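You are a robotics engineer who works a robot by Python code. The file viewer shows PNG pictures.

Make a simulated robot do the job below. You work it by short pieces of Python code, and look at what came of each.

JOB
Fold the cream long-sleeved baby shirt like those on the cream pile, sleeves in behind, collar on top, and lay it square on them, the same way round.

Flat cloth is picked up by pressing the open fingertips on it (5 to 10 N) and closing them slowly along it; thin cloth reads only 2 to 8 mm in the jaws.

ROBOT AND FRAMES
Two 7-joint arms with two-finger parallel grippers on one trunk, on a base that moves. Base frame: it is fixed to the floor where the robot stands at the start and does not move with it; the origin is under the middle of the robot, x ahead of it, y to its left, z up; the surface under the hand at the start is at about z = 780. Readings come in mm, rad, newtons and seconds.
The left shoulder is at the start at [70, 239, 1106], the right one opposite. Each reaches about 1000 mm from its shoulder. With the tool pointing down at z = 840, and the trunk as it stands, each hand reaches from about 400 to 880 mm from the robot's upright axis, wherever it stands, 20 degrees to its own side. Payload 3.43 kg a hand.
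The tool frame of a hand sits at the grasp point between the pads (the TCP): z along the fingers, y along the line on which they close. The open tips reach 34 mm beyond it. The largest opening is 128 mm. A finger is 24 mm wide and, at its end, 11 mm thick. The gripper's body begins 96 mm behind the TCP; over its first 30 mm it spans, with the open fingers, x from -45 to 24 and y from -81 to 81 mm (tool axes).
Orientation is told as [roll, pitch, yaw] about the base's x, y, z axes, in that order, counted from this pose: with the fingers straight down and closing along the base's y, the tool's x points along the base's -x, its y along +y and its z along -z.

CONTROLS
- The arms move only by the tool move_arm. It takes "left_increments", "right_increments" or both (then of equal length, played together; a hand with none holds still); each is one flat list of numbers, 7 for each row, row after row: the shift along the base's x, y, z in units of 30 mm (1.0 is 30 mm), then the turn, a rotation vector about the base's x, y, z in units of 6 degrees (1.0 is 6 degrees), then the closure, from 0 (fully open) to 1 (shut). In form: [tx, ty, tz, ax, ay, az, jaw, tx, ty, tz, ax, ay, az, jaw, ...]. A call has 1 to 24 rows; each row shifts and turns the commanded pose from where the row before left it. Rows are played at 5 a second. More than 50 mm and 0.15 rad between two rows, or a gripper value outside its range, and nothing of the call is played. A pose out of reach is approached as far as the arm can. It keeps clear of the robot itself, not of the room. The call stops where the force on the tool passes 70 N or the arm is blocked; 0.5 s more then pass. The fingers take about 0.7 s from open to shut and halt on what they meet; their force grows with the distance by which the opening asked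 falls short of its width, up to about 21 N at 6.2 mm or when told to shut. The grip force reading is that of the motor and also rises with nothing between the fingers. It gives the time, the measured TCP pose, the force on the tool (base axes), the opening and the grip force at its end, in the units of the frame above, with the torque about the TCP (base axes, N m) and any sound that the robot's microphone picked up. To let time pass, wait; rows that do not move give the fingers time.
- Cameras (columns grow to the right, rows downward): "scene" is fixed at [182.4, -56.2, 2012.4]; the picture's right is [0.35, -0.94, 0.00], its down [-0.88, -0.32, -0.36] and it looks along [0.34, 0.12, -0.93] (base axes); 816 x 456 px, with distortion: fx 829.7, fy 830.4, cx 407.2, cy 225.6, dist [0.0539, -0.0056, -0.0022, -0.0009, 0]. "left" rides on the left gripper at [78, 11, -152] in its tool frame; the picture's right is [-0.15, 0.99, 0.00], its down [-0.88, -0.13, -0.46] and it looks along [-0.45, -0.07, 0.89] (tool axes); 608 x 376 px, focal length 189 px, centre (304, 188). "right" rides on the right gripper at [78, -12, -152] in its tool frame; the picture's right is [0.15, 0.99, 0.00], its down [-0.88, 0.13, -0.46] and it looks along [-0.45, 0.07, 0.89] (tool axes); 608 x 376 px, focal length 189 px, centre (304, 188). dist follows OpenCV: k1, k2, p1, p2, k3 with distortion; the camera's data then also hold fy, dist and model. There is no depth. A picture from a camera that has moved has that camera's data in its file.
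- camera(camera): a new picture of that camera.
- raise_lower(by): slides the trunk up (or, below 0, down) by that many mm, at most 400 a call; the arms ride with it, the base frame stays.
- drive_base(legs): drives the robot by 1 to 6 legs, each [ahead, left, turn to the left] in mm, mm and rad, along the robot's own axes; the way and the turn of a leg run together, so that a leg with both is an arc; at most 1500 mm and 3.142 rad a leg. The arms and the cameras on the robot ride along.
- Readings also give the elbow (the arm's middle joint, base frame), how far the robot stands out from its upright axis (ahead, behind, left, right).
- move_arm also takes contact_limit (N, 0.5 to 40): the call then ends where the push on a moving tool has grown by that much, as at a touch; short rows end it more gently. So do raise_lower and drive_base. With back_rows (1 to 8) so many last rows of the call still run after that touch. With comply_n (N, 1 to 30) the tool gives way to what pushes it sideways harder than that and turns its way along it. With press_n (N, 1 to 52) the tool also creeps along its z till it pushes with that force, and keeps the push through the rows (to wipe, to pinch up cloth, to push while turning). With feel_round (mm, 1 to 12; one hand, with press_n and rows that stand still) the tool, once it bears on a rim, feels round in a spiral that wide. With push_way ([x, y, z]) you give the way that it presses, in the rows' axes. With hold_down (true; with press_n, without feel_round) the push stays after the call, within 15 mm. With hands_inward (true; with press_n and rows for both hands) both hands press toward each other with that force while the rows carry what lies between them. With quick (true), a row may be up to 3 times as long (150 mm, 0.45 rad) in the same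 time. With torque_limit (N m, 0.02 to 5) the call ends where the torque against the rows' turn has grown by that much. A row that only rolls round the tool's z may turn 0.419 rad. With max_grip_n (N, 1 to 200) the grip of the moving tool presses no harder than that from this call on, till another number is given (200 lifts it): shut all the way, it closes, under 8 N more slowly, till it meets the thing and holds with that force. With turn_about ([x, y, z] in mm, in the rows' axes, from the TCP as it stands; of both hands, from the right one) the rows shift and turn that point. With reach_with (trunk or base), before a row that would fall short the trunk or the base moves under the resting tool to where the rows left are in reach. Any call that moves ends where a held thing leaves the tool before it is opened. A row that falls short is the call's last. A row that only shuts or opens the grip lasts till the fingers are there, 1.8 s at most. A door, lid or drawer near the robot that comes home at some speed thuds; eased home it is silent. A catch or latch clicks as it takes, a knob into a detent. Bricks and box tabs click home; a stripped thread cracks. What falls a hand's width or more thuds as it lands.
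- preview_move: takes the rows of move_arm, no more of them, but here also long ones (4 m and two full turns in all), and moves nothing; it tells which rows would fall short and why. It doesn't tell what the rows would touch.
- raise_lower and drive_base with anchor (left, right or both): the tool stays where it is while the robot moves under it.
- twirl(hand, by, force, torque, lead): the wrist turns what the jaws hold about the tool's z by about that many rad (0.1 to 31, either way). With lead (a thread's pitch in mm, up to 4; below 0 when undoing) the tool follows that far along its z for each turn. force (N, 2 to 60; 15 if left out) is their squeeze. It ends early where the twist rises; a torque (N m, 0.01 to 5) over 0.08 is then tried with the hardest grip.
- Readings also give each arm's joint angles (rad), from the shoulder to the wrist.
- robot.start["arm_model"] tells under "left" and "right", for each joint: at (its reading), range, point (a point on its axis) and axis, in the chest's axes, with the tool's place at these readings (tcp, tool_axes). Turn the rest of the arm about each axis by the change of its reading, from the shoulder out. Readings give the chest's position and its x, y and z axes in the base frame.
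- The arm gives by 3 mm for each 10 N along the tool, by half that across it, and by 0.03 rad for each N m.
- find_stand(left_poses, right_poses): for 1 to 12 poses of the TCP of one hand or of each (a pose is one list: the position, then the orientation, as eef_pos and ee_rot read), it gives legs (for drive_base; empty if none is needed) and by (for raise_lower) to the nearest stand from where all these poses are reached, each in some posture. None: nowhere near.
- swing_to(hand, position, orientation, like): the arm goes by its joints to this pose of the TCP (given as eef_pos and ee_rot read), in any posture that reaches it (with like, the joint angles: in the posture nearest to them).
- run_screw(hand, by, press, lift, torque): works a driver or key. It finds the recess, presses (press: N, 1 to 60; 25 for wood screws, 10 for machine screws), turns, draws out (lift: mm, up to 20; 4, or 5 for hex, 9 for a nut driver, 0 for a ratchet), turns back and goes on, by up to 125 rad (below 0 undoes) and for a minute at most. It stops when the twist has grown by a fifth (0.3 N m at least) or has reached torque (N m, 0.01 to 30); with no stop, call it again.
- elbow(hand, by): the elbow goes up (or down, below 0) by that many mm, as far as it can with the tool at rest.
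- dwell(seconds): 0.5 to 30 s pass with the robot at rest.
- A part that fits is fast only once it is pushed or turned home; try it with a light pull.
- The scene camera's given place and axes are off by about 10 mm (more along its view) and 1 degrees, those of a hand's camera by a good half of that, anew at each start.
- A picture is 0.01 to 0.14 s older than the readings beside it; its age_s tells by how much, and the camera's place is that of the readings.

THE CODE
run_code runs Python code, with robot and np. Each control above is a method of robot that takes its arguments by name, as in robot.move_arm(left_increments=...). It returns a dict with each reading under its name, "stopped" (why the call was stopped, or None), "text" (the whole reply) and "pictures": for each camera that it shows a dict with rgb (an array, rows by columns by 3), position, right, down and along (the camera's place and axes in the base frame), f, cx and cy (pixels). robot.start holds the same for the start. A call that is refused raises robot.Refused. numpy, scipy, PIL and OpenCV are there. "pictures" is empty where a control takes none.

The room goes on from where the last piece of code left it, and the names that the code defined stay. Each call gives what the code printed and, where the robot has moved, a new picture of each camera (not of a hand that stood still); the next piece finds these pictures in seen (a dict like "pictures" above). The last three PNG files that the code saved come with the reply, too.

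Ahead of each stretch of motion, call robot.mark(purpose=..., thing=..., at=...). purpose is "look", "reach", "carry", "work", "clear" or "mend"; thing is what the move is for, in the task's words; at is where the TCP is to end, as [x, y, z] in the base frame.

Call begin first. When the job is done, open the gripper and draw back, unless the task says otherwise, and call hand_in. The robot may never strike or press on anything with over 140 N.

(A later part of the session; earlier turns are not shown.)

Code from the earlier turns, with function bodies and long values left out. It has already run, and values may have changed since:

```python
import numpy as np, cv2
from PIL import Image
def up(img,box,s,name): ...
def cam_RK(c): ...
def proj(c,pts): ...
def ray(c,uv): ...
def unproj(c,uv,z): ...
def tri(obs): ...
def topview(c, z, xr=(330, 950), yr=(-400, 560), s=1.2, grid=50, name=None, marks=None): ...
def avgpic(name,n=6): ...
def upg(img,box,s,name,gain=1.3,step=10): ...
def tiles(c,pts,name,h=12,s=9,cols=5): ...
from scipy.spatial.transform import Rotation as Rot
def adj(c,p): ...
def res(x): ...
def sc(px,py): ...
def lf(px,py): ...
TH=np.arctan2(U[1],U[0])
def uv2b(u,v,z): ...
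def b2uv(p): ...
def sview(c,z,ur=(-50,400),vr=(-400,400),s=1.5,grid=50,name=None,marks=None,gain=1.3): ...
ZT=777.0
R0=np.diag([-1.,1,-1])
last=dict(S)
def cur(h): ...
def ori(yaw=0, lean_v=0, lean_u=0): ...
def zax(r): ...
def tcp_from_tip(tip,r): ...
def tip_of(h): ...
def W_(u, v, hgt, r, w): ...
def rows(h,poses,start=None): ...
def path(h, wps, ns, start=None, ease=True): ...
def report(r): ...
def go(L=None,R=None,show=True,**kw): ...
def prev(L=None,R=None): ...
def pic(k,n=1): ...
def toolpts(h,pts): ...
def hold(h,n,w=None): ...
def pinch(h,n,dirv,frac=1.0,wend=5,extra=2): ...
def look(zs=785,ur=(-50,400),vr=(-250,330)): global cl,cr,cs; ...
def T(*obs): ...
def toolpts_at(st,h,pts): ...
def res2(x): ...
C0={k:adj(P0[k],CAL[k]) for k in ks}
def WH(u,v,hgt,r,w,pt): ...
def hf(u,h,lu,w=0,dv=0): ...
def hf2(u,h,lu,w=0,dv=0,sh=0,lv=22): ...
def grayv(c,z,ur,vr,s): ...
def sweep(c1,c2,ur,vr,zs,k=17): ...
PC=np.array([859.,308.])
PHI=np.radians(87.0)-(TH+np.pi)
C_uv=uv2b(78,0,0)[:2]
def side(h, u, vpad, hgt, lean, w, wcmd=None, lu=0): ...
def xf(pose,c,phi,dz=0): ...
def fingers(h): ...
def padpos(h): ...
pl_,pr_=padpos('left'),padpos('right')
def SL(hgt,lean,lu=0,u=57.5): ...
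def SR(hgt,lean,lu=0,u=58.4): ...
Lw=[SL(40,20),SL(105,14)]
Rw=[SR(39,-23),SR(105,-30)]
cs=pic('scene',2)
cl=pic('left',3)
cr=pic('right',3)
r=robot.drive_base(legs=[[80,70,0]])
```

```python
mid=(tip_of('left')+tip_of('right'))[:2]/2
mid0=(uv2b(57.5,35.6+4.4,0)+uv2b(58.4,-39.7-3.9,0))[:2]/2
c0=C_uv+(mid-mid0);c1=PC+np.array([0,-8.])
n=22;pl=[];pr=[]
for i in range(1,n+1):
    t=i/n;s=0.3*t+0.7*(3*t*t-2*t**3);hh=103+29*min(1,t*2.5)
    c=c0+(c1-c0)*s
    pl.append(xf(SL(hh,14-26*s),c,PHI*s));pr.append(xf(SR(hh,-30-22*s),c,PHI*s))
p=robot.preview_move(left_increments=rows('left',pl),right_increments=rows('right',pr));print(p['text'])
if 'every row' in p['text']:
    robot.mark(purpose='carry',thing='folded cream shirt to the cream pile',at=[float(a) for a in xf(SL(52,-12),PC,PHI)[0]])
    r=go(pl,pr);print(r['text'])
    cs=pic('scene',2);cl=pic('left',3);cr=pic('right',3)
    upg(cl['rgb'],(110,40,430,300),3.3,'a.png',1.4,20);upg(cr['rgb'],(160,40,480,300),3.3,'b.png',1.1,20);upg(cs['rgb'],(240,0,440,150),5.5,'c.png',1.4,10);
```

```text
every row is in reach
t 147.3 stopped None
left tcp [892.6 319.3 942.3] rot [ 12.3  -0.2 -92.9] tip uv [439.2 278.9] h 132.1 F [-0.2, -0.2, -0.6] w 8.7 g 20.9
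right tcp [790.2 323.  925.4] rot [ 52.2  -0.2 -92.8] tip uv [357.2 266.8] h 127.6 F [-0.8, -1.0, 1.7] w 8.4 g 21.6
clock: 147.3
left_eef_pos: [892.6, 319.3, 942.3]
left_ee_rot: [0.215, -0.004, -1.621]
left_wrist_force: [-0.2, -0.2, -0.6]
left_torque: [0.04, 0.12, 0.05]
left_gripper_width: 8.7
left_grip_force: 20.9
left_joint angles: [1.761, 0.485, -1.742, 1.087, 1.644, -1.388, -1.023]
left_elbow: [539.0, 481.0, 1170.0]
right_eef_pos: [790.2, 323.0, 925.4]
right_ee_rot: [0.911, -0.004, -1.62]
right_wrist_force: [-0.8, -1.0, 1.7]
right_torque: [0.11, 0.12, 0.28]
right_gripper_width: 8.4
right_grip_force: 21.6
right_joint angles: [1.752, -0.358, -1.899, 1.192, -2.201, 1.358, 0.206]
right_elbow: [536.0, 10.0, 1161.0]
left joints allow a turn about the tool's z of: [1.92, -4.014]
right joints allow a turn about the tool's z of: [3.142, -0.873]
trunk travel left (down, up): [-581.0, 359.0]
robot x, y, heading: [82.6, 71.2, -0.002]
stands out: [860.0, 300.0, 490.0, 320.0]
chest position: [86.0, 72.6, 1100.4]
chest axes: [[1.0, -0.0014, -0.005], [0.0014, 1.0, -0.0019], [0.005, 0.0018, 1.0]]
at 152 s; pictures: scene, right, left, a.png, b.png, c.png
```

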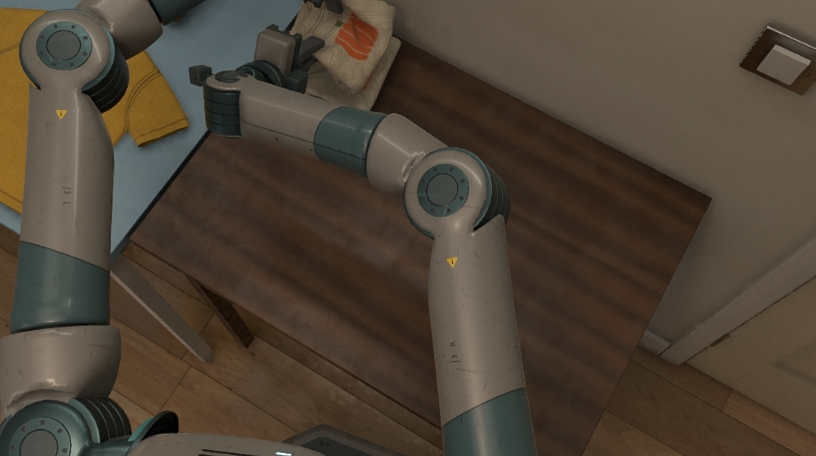

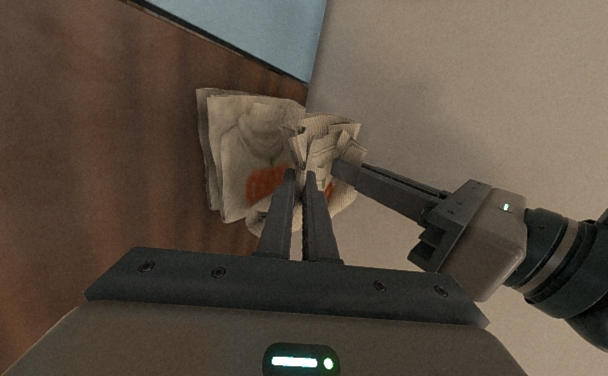

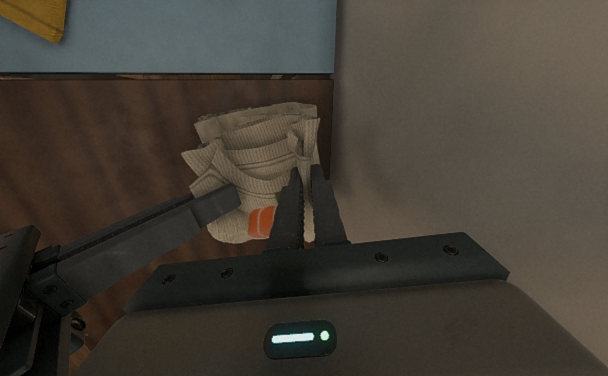

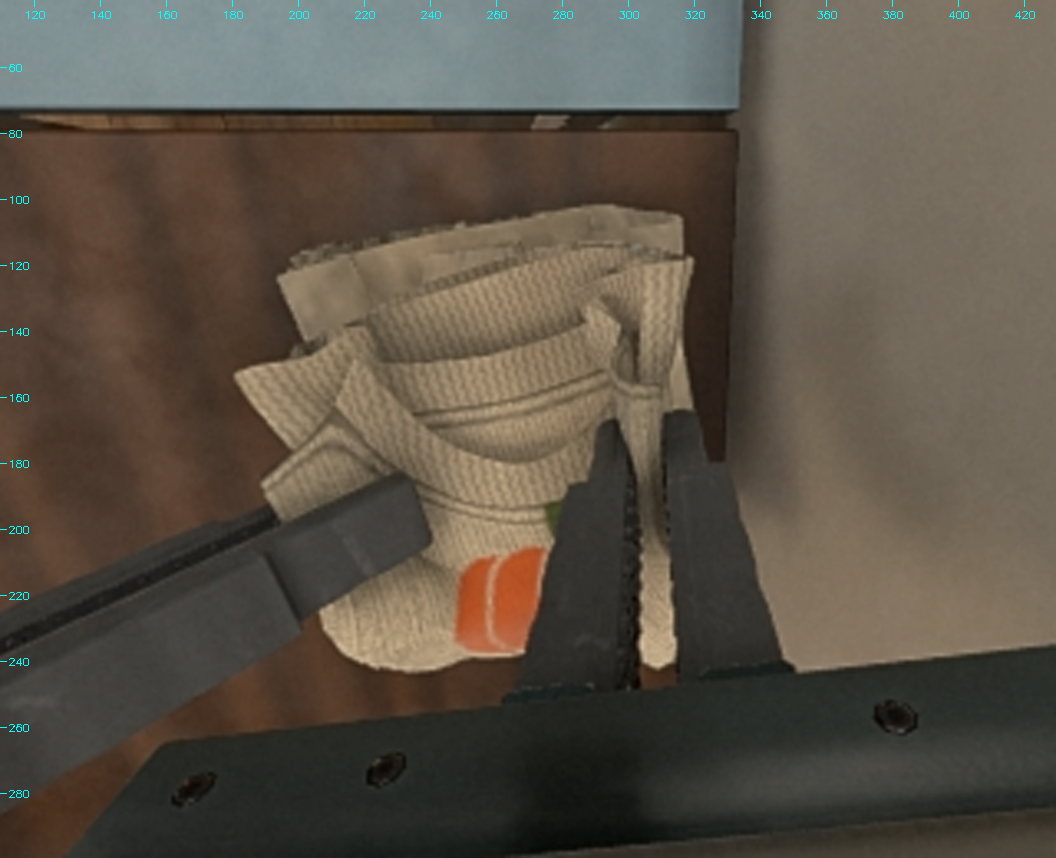

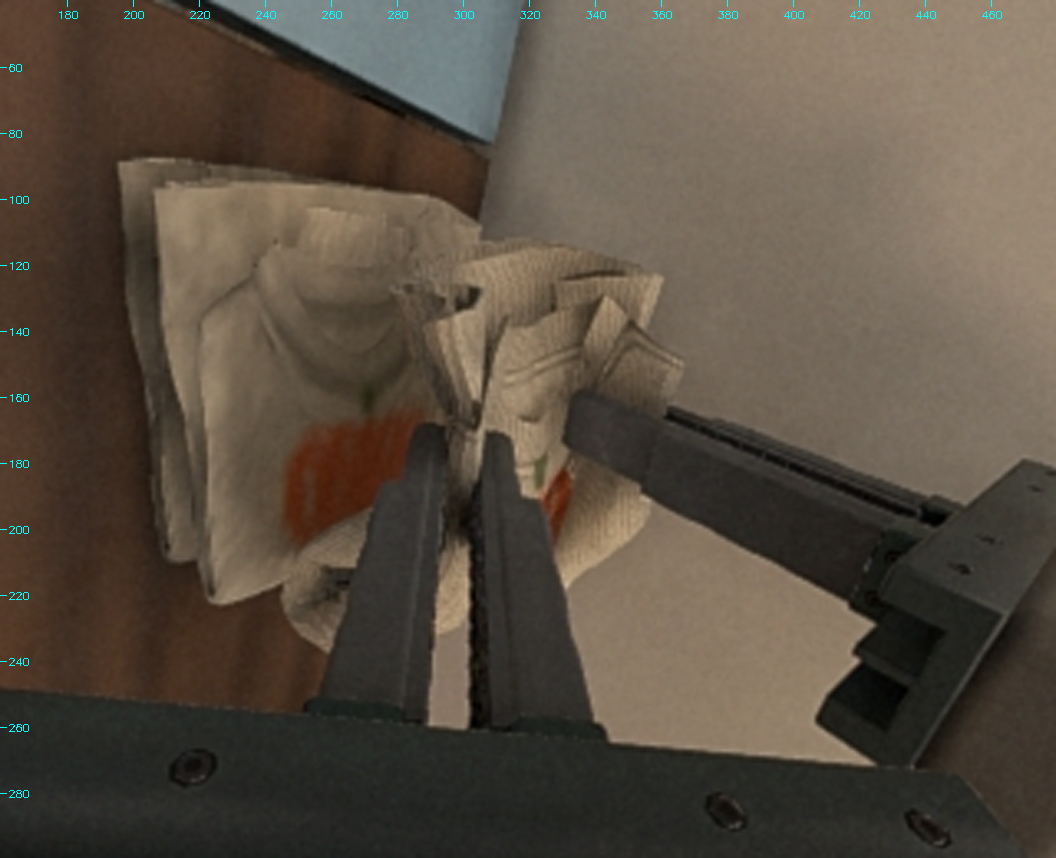

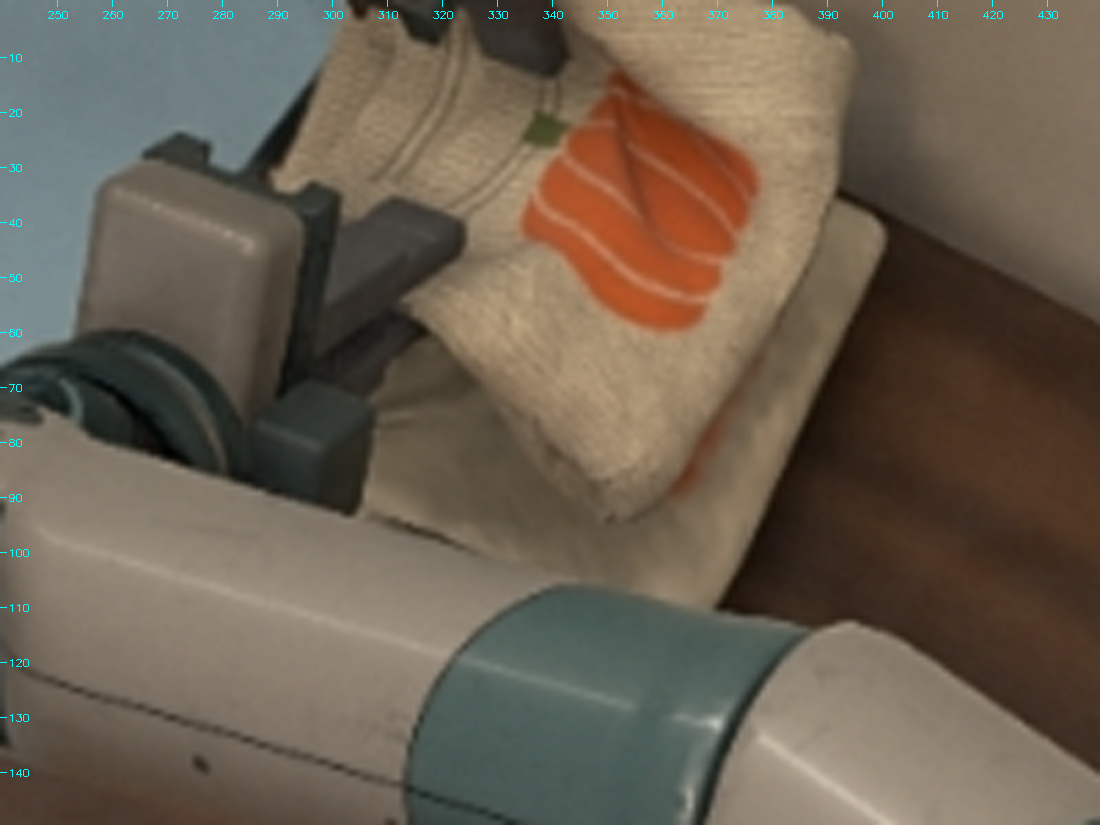

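```python
report(last)
def TB(n,*obs):
    p,e=tri(obs); print(n,np.round(p,1),'err',np.round(e,1)); return p
TB('pile hem near',(cl,(193.5,122)),(cr,(207,97)))
TB('pile hem far',(cl,(316.5,105)),(cr,(305,107)),(C0['scene'],sc(375,48)))
TB('pile fold near',(cr,(224,223)),(C0['scene'],sc(632,695)))
TB('pile stem',(cr,(271,160)),(C0['scene'],sc(467,350)))
TB('my fold near',(cs,(351,94)),(cr,(246,221)))
TB('my stem',(cs,(338,23)),(cl,(277,196)),(cr,(323,183)))
TB('my hem far',(cl,(319.5,117.5)),(cr,(360.5,123)))
TB('table corner',(cl,(333,79)),(cr,(308,87)))
print(unproj(cl,[(333,79),(329,180)],779.5))
for h in ('left','right'): print(h,tip_of(h))
```

```text
t 147.3 stopped None
left tcp [892.6 319.3 942.3] rot [ 12.3  -0.2 -92.9] tip uv [439.2 278.9] h 132.1 F [-0.2, -0.2, -0.6] w 8.7 g 20.9
right tcp [790.2 323.  925.4] rot [ 52.2  -0.2 -92.8] tip uv [357.2 266.8] h 127.6 F [-0.8, -1.0, 1.7] w 8.4 g 21.6
pile hem near [781.5 389.4 806.2] err [0.1 0.1]
pile hem far [950.4 376.  803. ] err [1.1 0.8 0.4]
pile fold near [780.1 229.8 809.1] err [0.9 0.9]
pile stem [857.5 309.  820.3] err [0.1 0.1]
my fold near [786.7 254.3 851.2] err [0.6 0.6]
my stem [864.6 303.9 908.8] err [1.1 0.9 1.1]
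my hem far [922.5 374.  915.3] err [0.9 0.9]
table corner [989.5 404.7 775.4] err [1.3 1.3]
[[987.954 403.289 779.5  ]
 [958.211 239.656 779.5  ]]
left [899.838 318.803 909.083]
right [817.027 321.595 904.56 ]
at 152 s; pictures: none, as the robot has not moved
```

```python
PC=np.array([860.,306.]);PHI=np.radians(86.8)-(TH+np.pi)
def both(hh,dy,ll=-12,lr=-52,dx=0): 
    c=PC+np.array([dx,dy]); return xf(SL(hh,ll),c,PHI),xf(SR(hh+1,lr),c,PHI)
Wp=[both(100,-19),both(76,-8),both(59,0)]
pl,pr=path('left',[a for a,b in Wp],[4,4,4]),path('right',[b for a,b in Wp],[4,4,4])
p=robot.preview_move(left_increments=rows('left',pl),right_increments=rows('right',pr));print(p['text'])
if 'every row' in p['text']:
    robot.mark(purpose='carry',thing='folded cream shirt onto the cream pile',at=[float(a) for a in pl[-1][0]])
    r=go(pl,pr,contact_limit=5)
    cs=pic('scene',2);cl=pic('left',3);cr=pic('right',3)
    upg(cl['rgb'],(110,40,430,300),3.3,'a.png',1.4,20);upg(cr['rgb'],(160,40,480,300),3.3,'b.png',1.1,20);upg(cs['rgb'],(240,0,440,150),5.5,'c.png',1.4,10);
```

```text
every row is in reach
t 160.8 stopped None
left tcp [894.1 324.1 871.2] rot [ 12.    0.1 -93.3] tip uv [439.6 284. ] h 60.9 F [0.5, -1.1, 1.8] w 8.4 g 20.9
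right tcp [792.7 329.5 855.2] rot [ 52.    0.1 -93.3] tip uv [358.4 273.5] h 57.3 F [-0.8, -1.0, 2.8] w 8.1 g 21.0
at 161 s; pictures: scene, right, left, a.png, b.png, c.png
```

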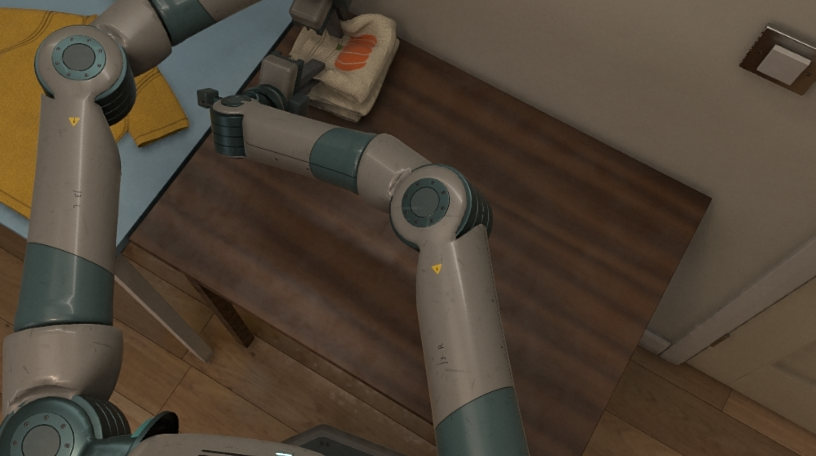

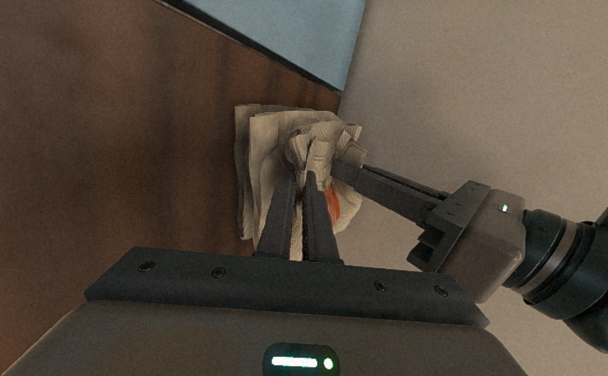

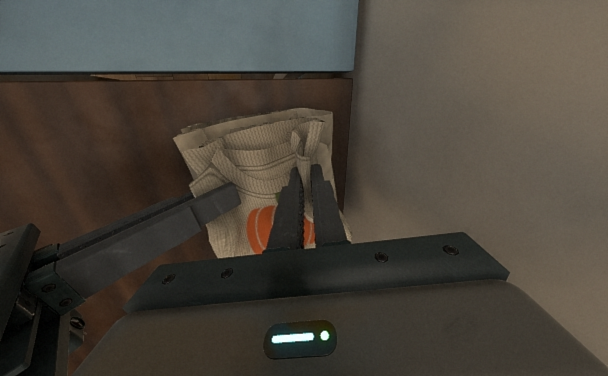

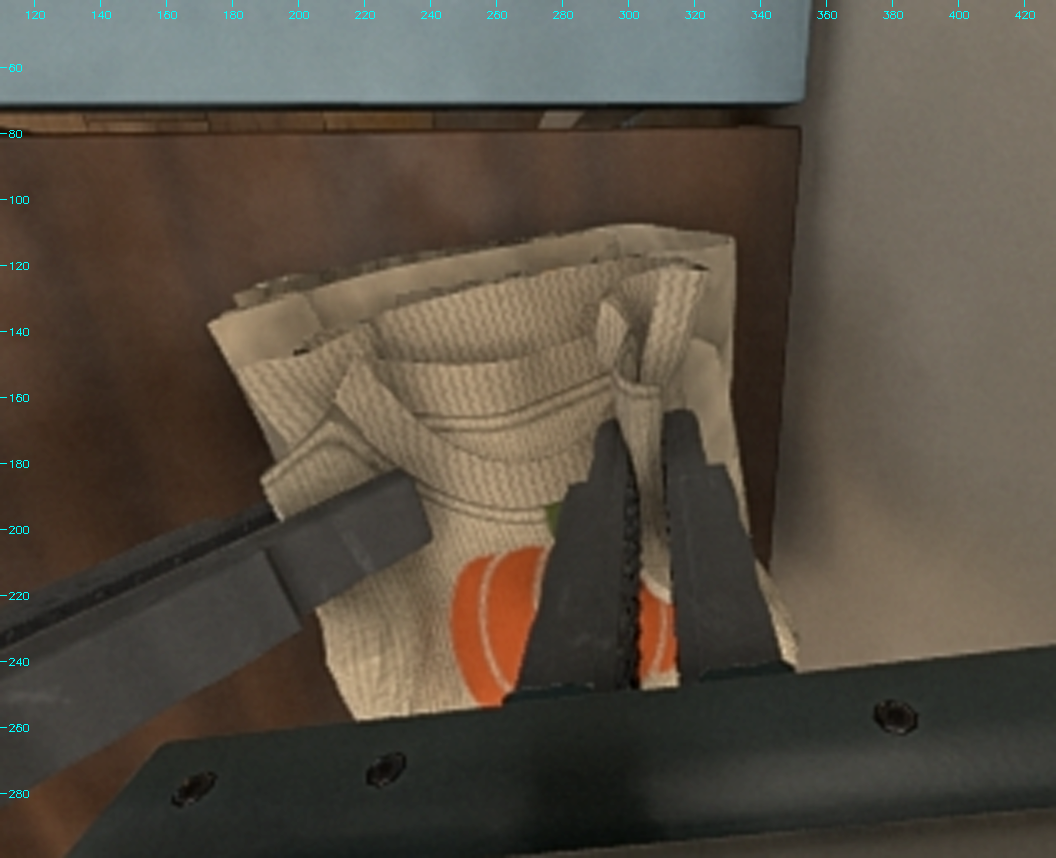

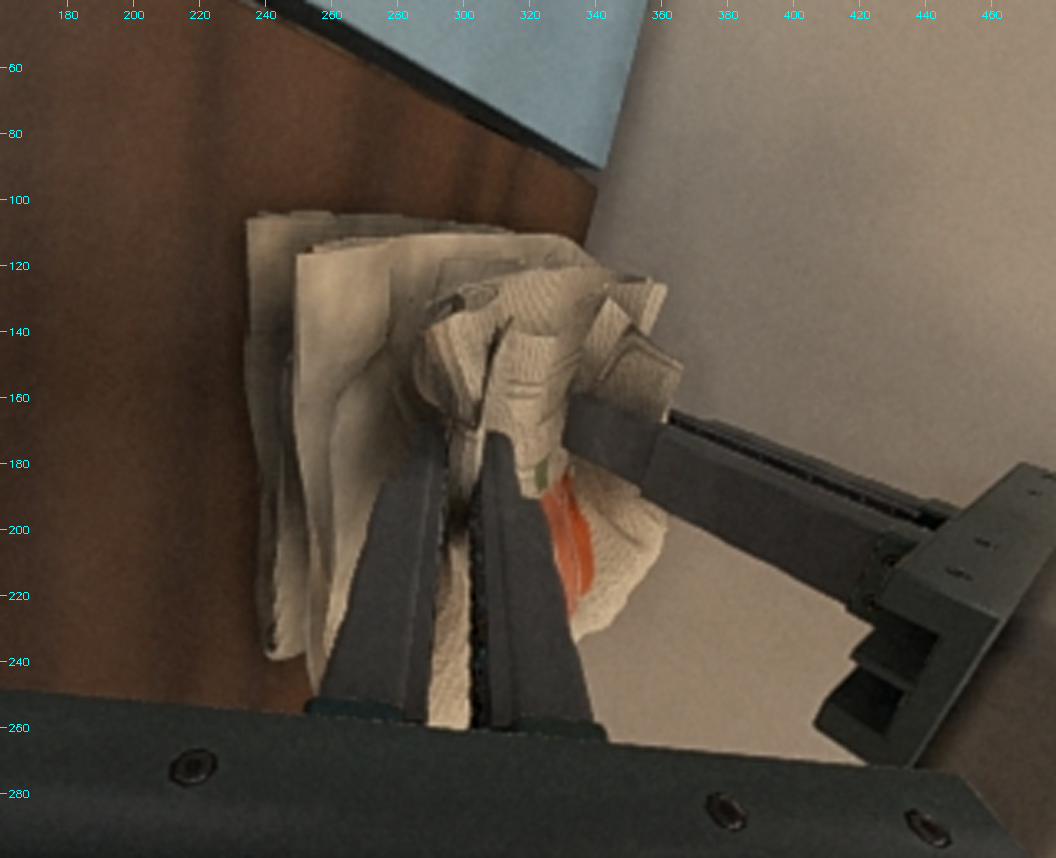

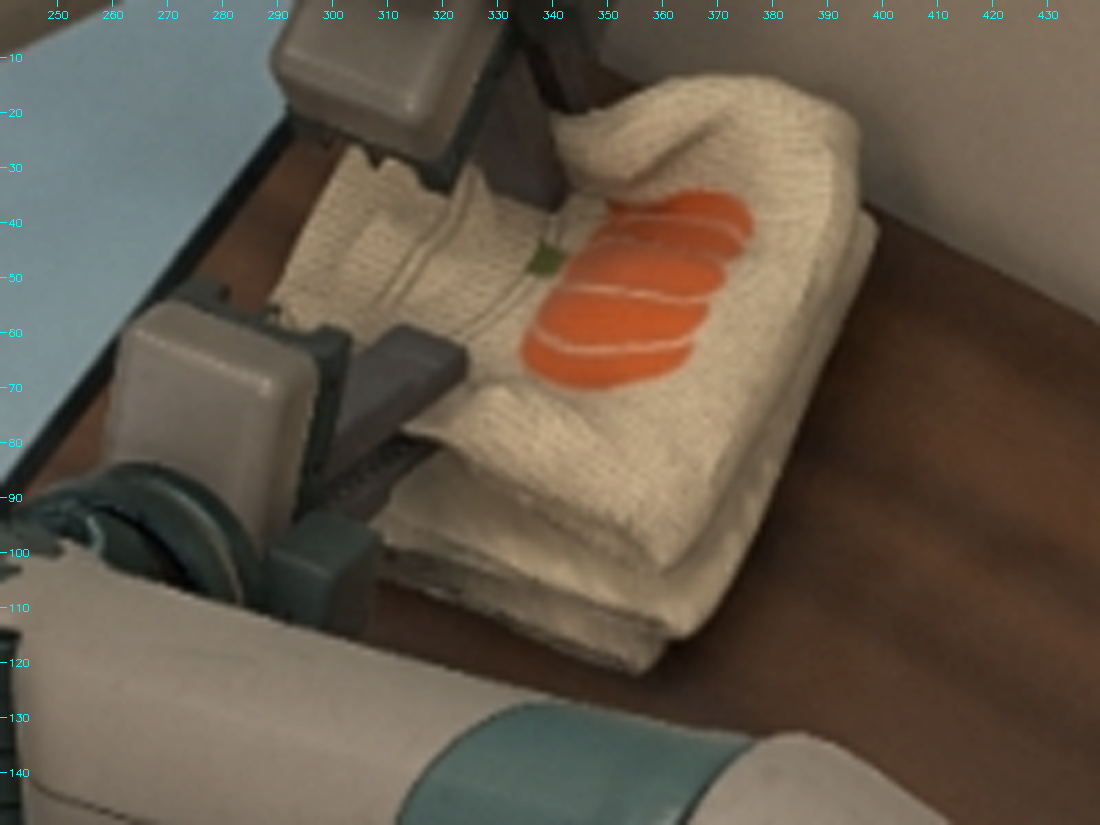

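```python
c=PC
def keep_outer(u,vpad,hgt,lean,w):
    r=ori(0,lean);return (uv2b(u,vpad,ZT+hgt)-r.apply(R0@np.array([0,-w/2,34.])),r,w)
# right: outer (lower) pad is at v=-45.2, h=53 now
Rw=[xf(keep_outer(58.4,-48,54,-52,20),c,PHI),xf(keep_outer(58.4,-56,54,-52,30),c,PHI),xf(keep_outer(58.4,-92,56,-52,30),c,PHI),xf(keep_outer(58.4,-150,88,-48,34),c,PHI)]
Lw=[xf(side('left',57.5,35.6,60,-12,22),c,PHI),xf(side('left',57.5,35.6,62,-13,36),c,PHI),xf(side('left',57.5,40,82,-17,38),c,PHI),xf(side('left',55,30,135,-18,38),c,PHI)]
pl,pr=path('left',Lw,[2,3,4,4]),path('right',Rw,[2,3,4,4])
def wallgap(pose):
    p,r,w=pose;pts=p+r.apply(np.array([(x,y,z) for x in (-45,24) for y in (-70,70) for z in (-96,-170)]+[(x,w/2+11,34) for x in (-12,12)]+[(x,w/2+26,-60) for x in (-12,12)])@R0.T)
    return 509-max(b2uv(q)[0] for q in pts)
print([round(wallgap(a)) for a in pl])
p=robot.preview_move(left_increments=rows('left',pl),right_increments=rows('right',pr));print(p['text'])
if 'every row' in p['text'] and min(wallgap(a) for a in pl)>5:
    robot.mark(purpose='clear',thing='let go of the folded cream shirt on the pile',at=[float(a) for a in pl[-1][0]])
    r=go(pl,pr)
    cs=pic('scene',2);cl=pic('left',3);cr=pic('right',3)
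    upg(cl['rgb'],(130,60,450,300),3.3,'a.png',1.4,20);upg(cr['rgb'],(160,60,480,300),3.3,'b.png',1.2,20);upg(cs['rgb'],(240,0,440,150),5.5,'c.png',1.4,10);
```

```text
[19, 17, 15, 13, 12, 13, 14, 16, 17, 19, 21, 25, 30]
every row is in reach
t 164.0 stopped None
left tcp [898.5 327.6 949.7] rot [ 17.8   0.  -93.2] tip uv [446.6 288.6] h 140.3 F [1.1, -0.6, -0.8] w 38.4 g 0.0
right tcp [696.7 334.5 900.2] rot [ 47.7   0.  -93. ] tip uv [261.5 261.1] h 100.3 F [-0.9, -0.8, 1.7] w 32.9 g 0.1
at 164 s; pictures: scene, right, left, a.png, b.png, c.png
```

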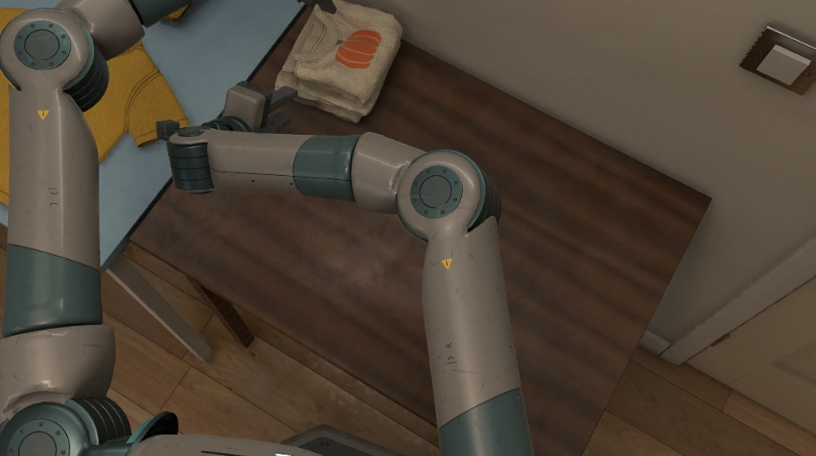

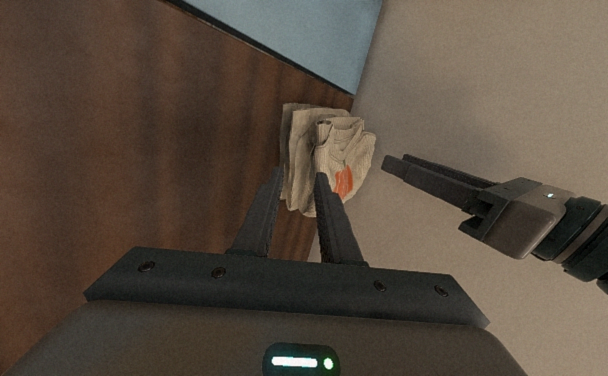

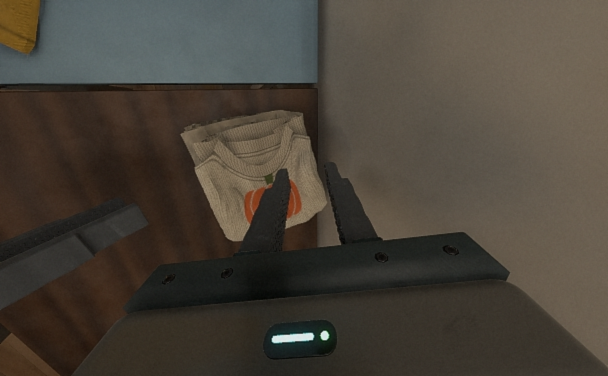

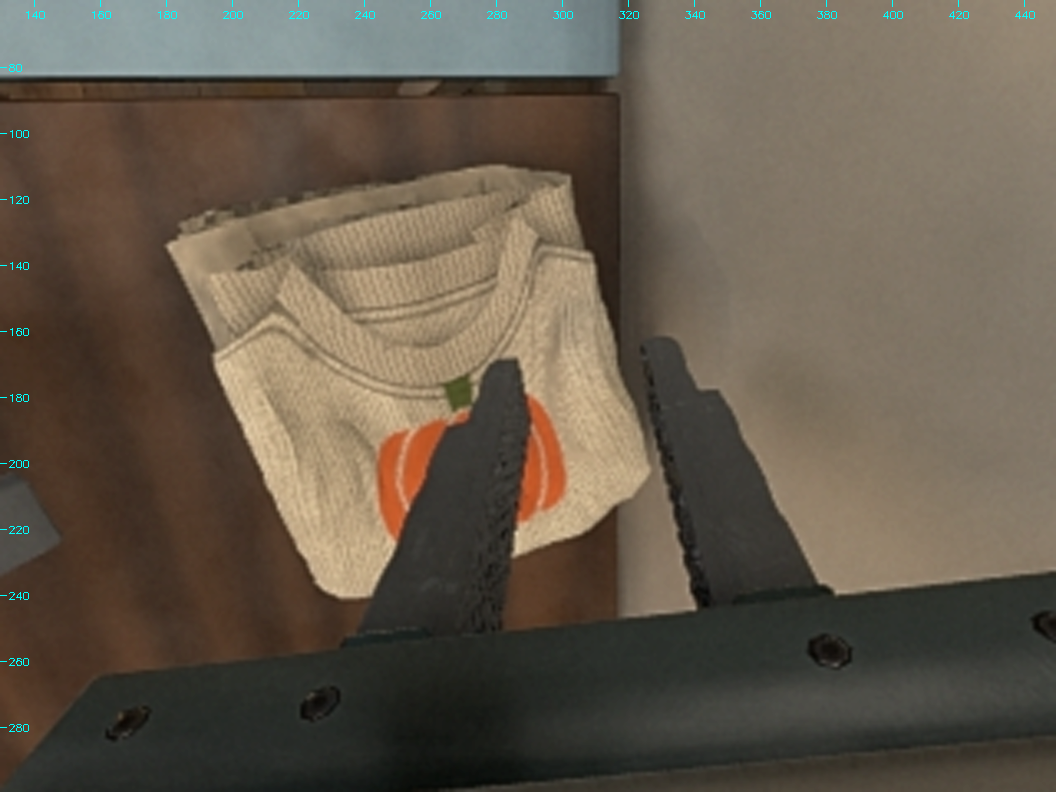

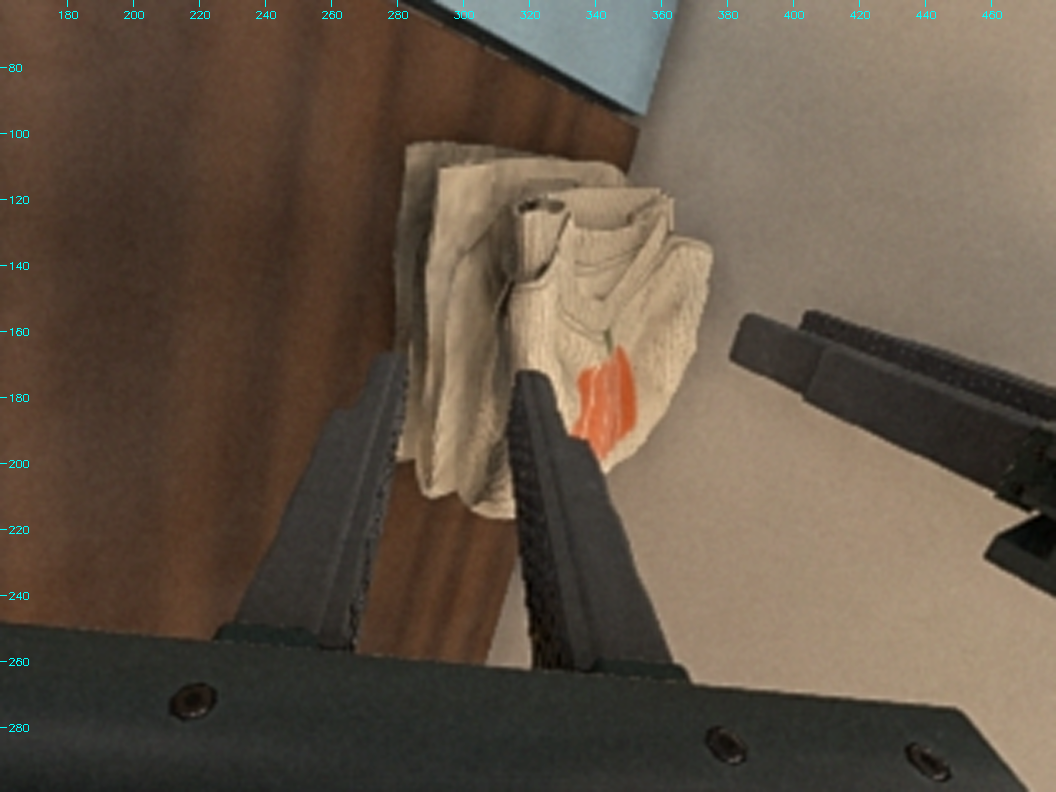

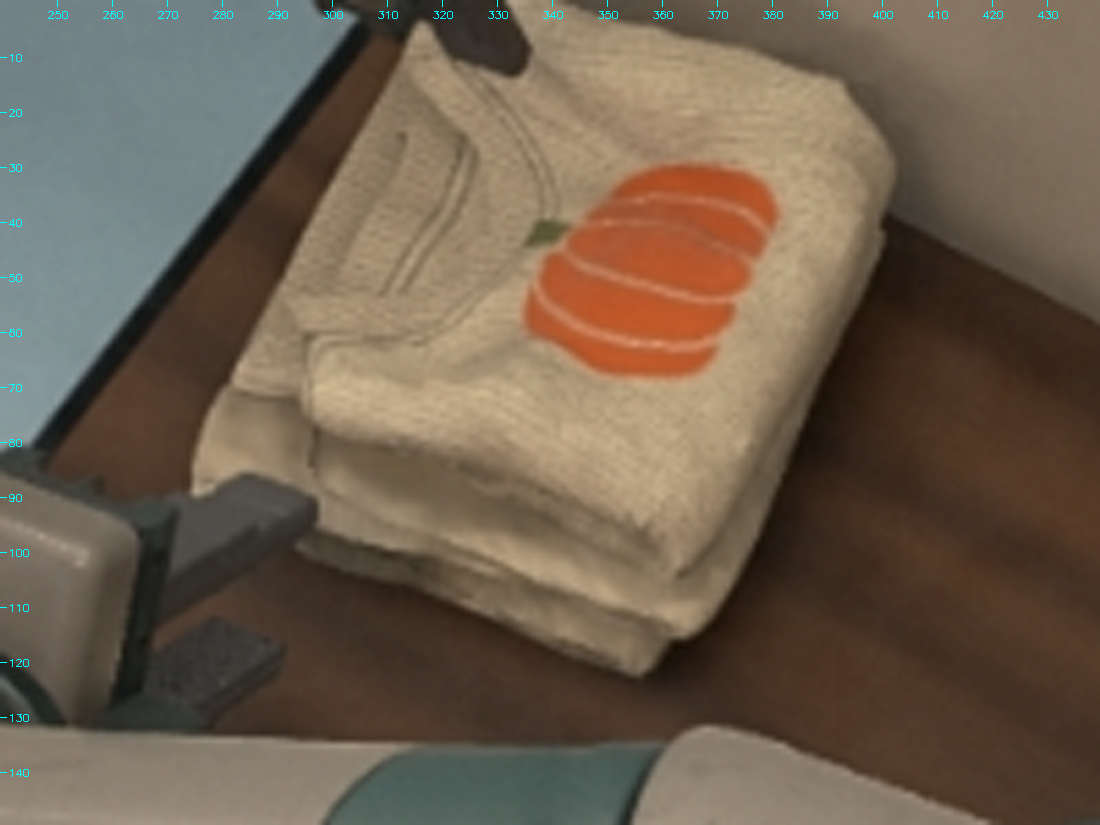

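```python
TB('stem',(cs,(339,41.5)),(cl,(268,178)),(cr,(344,163)))
TB('shoulder near',(cs,(297.5,77)),(cl,(194,167)),(cr,(314,147)))
TB('shoulder far',(cl,(309,136)),(cr,(375.5,134)))
TB('hem near',(cs,(281,70)),(cl,(192.5,143)),(cr,(315.5,123)))
TB('hem far',(cl,(302,114)),(cr,(360,117)))
TB('collar tip near',(cs,(291,52.5)),(cl,(218,139)),(cr,(332,123)))
TB('collar tip far',(cs,(316,3.5)),(cl,(288,125)),(cr,(362,119)))
TB('fold near',(cs,(363,103)),(cl,(227,238)),(cr,(308,216)))
TB('fold far',(cs,(393,14)),(cl,(327,201)))
TB('pile hem near',(cl,(179.5,134)),(cr,(293,111)))
TB('pile fold near',(cs,(364,115.5)),(cr,(290,210.5)))
TB('pile low hem near',(cl,(183,128)),(cr,(283,103)))
a=topview(cs,848,(740,1000),(190,450),2.2,grid=20);b=topview(cl,848,(740,1000),(190,450),2.2,grid=20)
Image.fromarray(np.hstack([a,b])).save('a.png')
a=topview(cs,808,(740,1000),(190,450),2.2,grid=20);b=topview(cl,805,(740,1000),(190,450),2.2,grid=20)
Image.fromarray(np.hstack([a,b])).save('b.png')
upg(cr['rgb'],(265,90,395,230),7,'c.png',1.3,10);
```

```text
stem [870.8 309.  847.2] err [0.9 0.8 0.9]
shoulder near [788.3 349.1 840.8] err [1.2 0.6 0.9]
shoulder far [936.5 354.2 861.9] err [1.6 1.6]
hem near [795.6 378.7 833.3] err [2.9 2.8 1.4]
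hem far [944.4 376.6 820.4] err [0.8 0.8]
collar tip near [827.6 376.2 838.4] err [2.  2.4 2. ]
collar tip far [922.  373.6 840.2] err [7.3 6.8 5.8]
fold near [784.8 233.9 844.5] err [3.6 0.1 3.5]
fold far [947.8 244.  854.7] err [0. 0.]
pile hem near [779.  388.6 804.3] err [1. 1.]
pile fold near [778.3 230.8 812.1] err [1.4 1.4]
pile low hem near [780.4 394.6 782.7] err [1.9 1.9]
at 164 s; pictures: a.png, b.png, c.png
```

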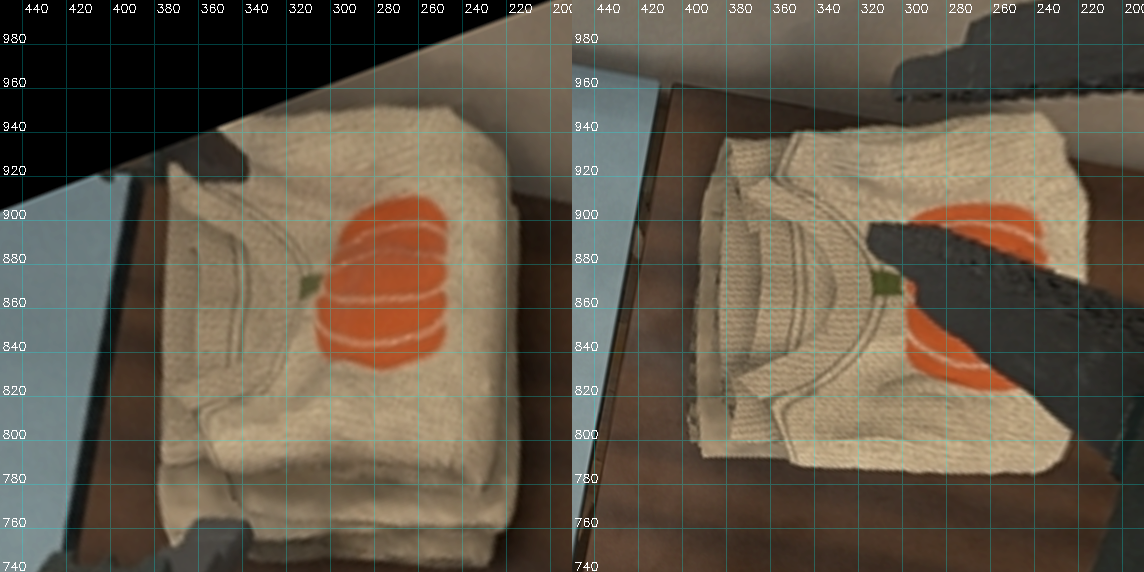

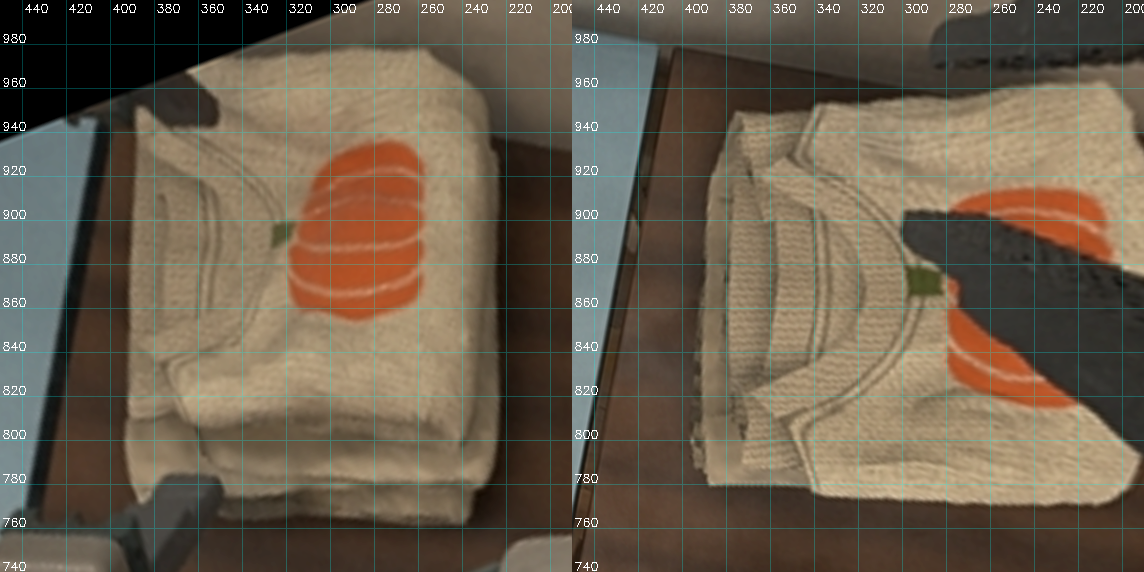

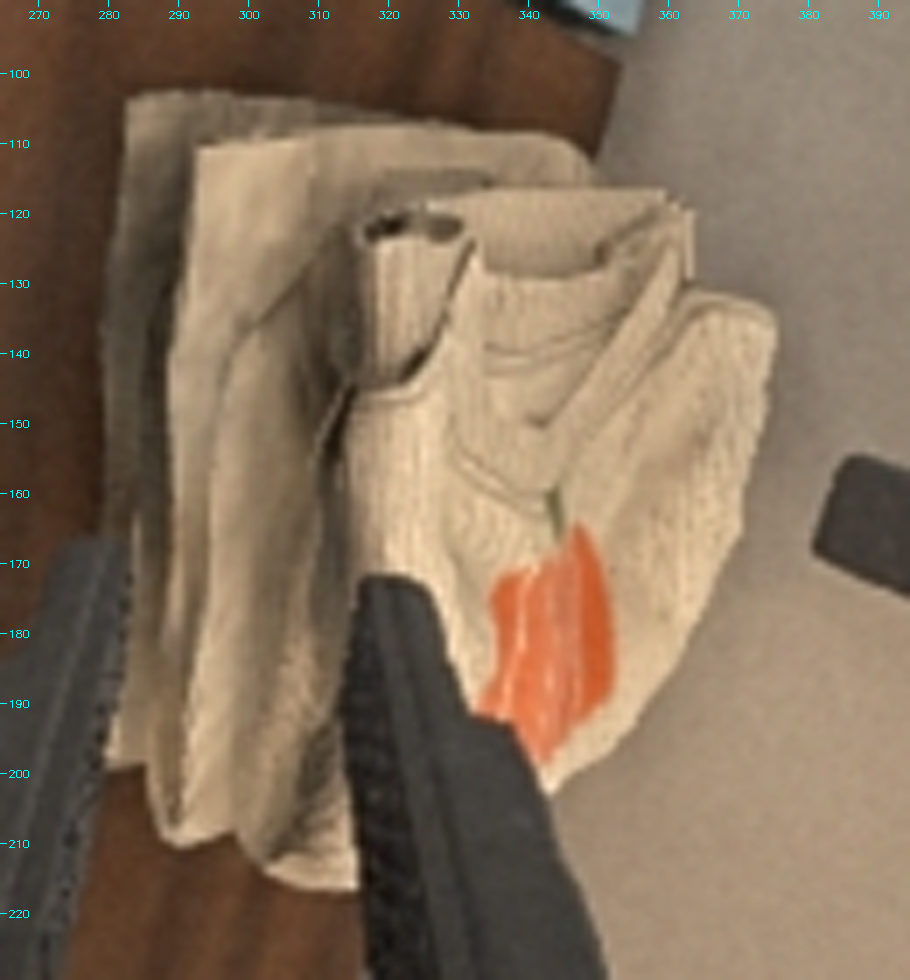

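```python
cs=pic('scene',6);cl=pic('left',6);cr=pic('right',6)
def grayb(c,z,xr,yr):
    XX,YY=np.meshgrid(np.arange(xr[1],xr[0],-1.),np.arange(yr[1],yr[0],-1.),indexing='ij')
    uv=proj(c,np.c_[XX.ravel(),YY.ravel(),np.full(XX.size,z)]).astype(np.float32)
    return cv2.remap(np.log(c['rgb'].astype(np.float32)[:,:,1]+5)*100,uv[:,0].reshape(XX.shape),uv[:,1].reshape(XX.shape),cv2.INTER_LINEAR)
def sweepb(c1,c2,xr,yr,zs,k=21):
    out=[];f=lambda m: cv2.blur(m,(k,k))
    for z in zs:
        a=cv2.GaussianBlur(grayb(c1,z,xr,yr),(0,0),1.2);b=cv2.GaussianBlur(grayb(c2,z,xr,yr),(0,0),1.2);ma,mb=f(a),f(b)
        out.append((f(a*b)-ma*mb)/np.sqrt((f(a*a)-ma*ma+2)*(f(b*b)-mb*mb+2)))
    out=np.array(out);return zs[out.argmax(0)],out.max(0)
zz,q=sweepb(cl,cs,(770,960),(210,400),np.arange(820,885,1.0))
print('y',list(range(375,224,-15)))
for x_ in range(940,785,-15): print(x_,[(int(zz[960-x_,400-y_]) if q[960-x_,400-y_]>0.72 else 0) for y_ in range(375,224,-15)])
# far edge: points on its outline in the left picture against the right camera's outline
for a,b in (((309,136),(375.5,134)),((314,163),(371,163)),((322,184),(363,184)),((327,201),(355,197))):
    TB('far edge',(cl,a),(cr,b))
TB('pumpkin far corner',(cl,(291,179)),(cr,(347,164)),(cs,(356,31)))
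```

```text
y [375, 360, 345, 330, 315, 300, 285, 270, 255, 240, 225]
940 [844, 851, 857, 867, 873, 883, 861, 858, 856, 856, 848]
925 [0, 0, 0, 869, 882, 884, 869, 0, 0, 859, 847]
910 [851, 842, 837, 0, 856, 845, 846, 852, 857, 868, 853]
895 [832, 0, 837, 0, 0, 0, 884, 0, 860, 860, 854]
880 [833, 839, 0, 0, 0, 0, 0, 0, 0, 0, 0]
865 [833, 840, 838, 0, 848, 0, 0, 0, 0, 0, 0]
850 [834, 838, 0, 0, 0, 857, 0, 0, 0, 0, 0]
835 [0, 840, 0, 0, 0, 858, 860, 0, 0, 0, 873]
820 [849, 0, 0, 0, 0, 850, 860, 862, 0, 0, 875]
805 [0, 0, 0, 0, 825, 868, 0, 0, 0, 861, 850]
790 [0, 850, 848, 851, 854, 857, 859, 857, 854, 854, 869]
far edge [936.5 354.2 861.9] err [1.6 1.6]
far edge [933.4 310.1 868.2] err [7.2 7.2]
far edge [940.8 265.  859.8] err [12.8 12.8]
far edge [948.2 224.  846.7] err [13. 13.]
pumpkin far corner [904.5 293.8 837.1] err [2.5 2.4 1.8]
at 164 s; pictures: none, as the robot has not moved
```

```python
def LB(x_,y_,z_,lean,w):
    r=Rot.from_euler('z',PHI)*ori(0,lean);return (tcp_from_tip([x_,y_,z_],r),r,w)
Lw=[LB(911,333,878,-24,0),LB(917,333,850,-25,0),LB(928,332,836,-25,0)]
pl=path('left',Lw,[5,3,4])
print([round(wallgap(a)) for a in pl])
p=robot.preview_move(left_increments=rows('left',pl));print(p['text'])
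if 'every row' in p['text'] and min(wallgap(a) for a in pl)>5:
    robot.mark(purpose='work',thing='smooth the far shoulder of the folded cream shirt',at=[float(a) for a in pl[-1][0]])
    r=go(pl[:5]);r=go(pl[5:],contact_limit=3.5)
    tp=tip_of('left');print(tp)
    Lw=[LB(tp[0],tp[1],tp[2]+35,-25,0),LB(880,345,935,-20,50)]
    robot.mark(purpose='clear',thing='draw back from the cream pile',at=[float(a) for a in Lw[-1][0]])
    r=go(path('left',Lw,[3,5]))
    cs=pic('scene',3);cl=pic('left',3);cr=pic('right',3)
    upg(cl['rgb'],(130,60,450,300),3.3,'a.png',1.4,20);upg(cr['rgb'],(265,90,395,230),7,'b.png',1.3,10);upg(cs['rgb'],(240,0,440,150),5.5,'c.png',1.4,10)
```

```text
[34, 37, 40, 42, 45, 45, 43, 41, 39, 37, 34, 30]
every row is in reach
t 165.4 stopped None
left tcp [897.7 333.  908.6] rot [ 23.6   0.1 -93.1] tip uv [448.  294.3] h 100.4 F [0.9, -0.7, 0.1] w 0.0 g 16.7
right tcp [697.5 334.9 900.7] rot [ 47.6  -0.1 -93.1] tip uv [262.1 261.6] h 100.8 F [-0.6, -1.3, 1.3] w 32.9 g 0.1
t 167.8 stopped None
left tcp [913.4 333.  867.6] rot [ 25.   -0.1 -93.2] tip uv [464.2 297. ] h 59.8 F [0.3, -0.8, 0.2] w 0.0 g 16.0
right tcp [697.4 334.8 900.7] rot [ 47.6  -0.1 -93.1] tip uv [262.1 261.5] h 100.8 F [-1.2, -1.2, 1.3] w 32.9 g 0.0
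[927.733 332.132 836.781]
t 170.0 stopped None
left tcp [868.2 346.2 966.2] rot [ 20.2  -0.1 -93.2] tip uv [414.8 301.6] h 157.3 F [1.3, -0.7, -0.5] w 49.9 g 0.0
right tcp [697.5 334.9 900.5] rot [ 47.6  -0.1 -93.1] tip uv [262.1 261.6] h 100.6 F [-0.9, -1.0, 1.4] w 32.9 g 0.0
at 170 s; pictures: scene, left, a.png, b.png, c.png
```

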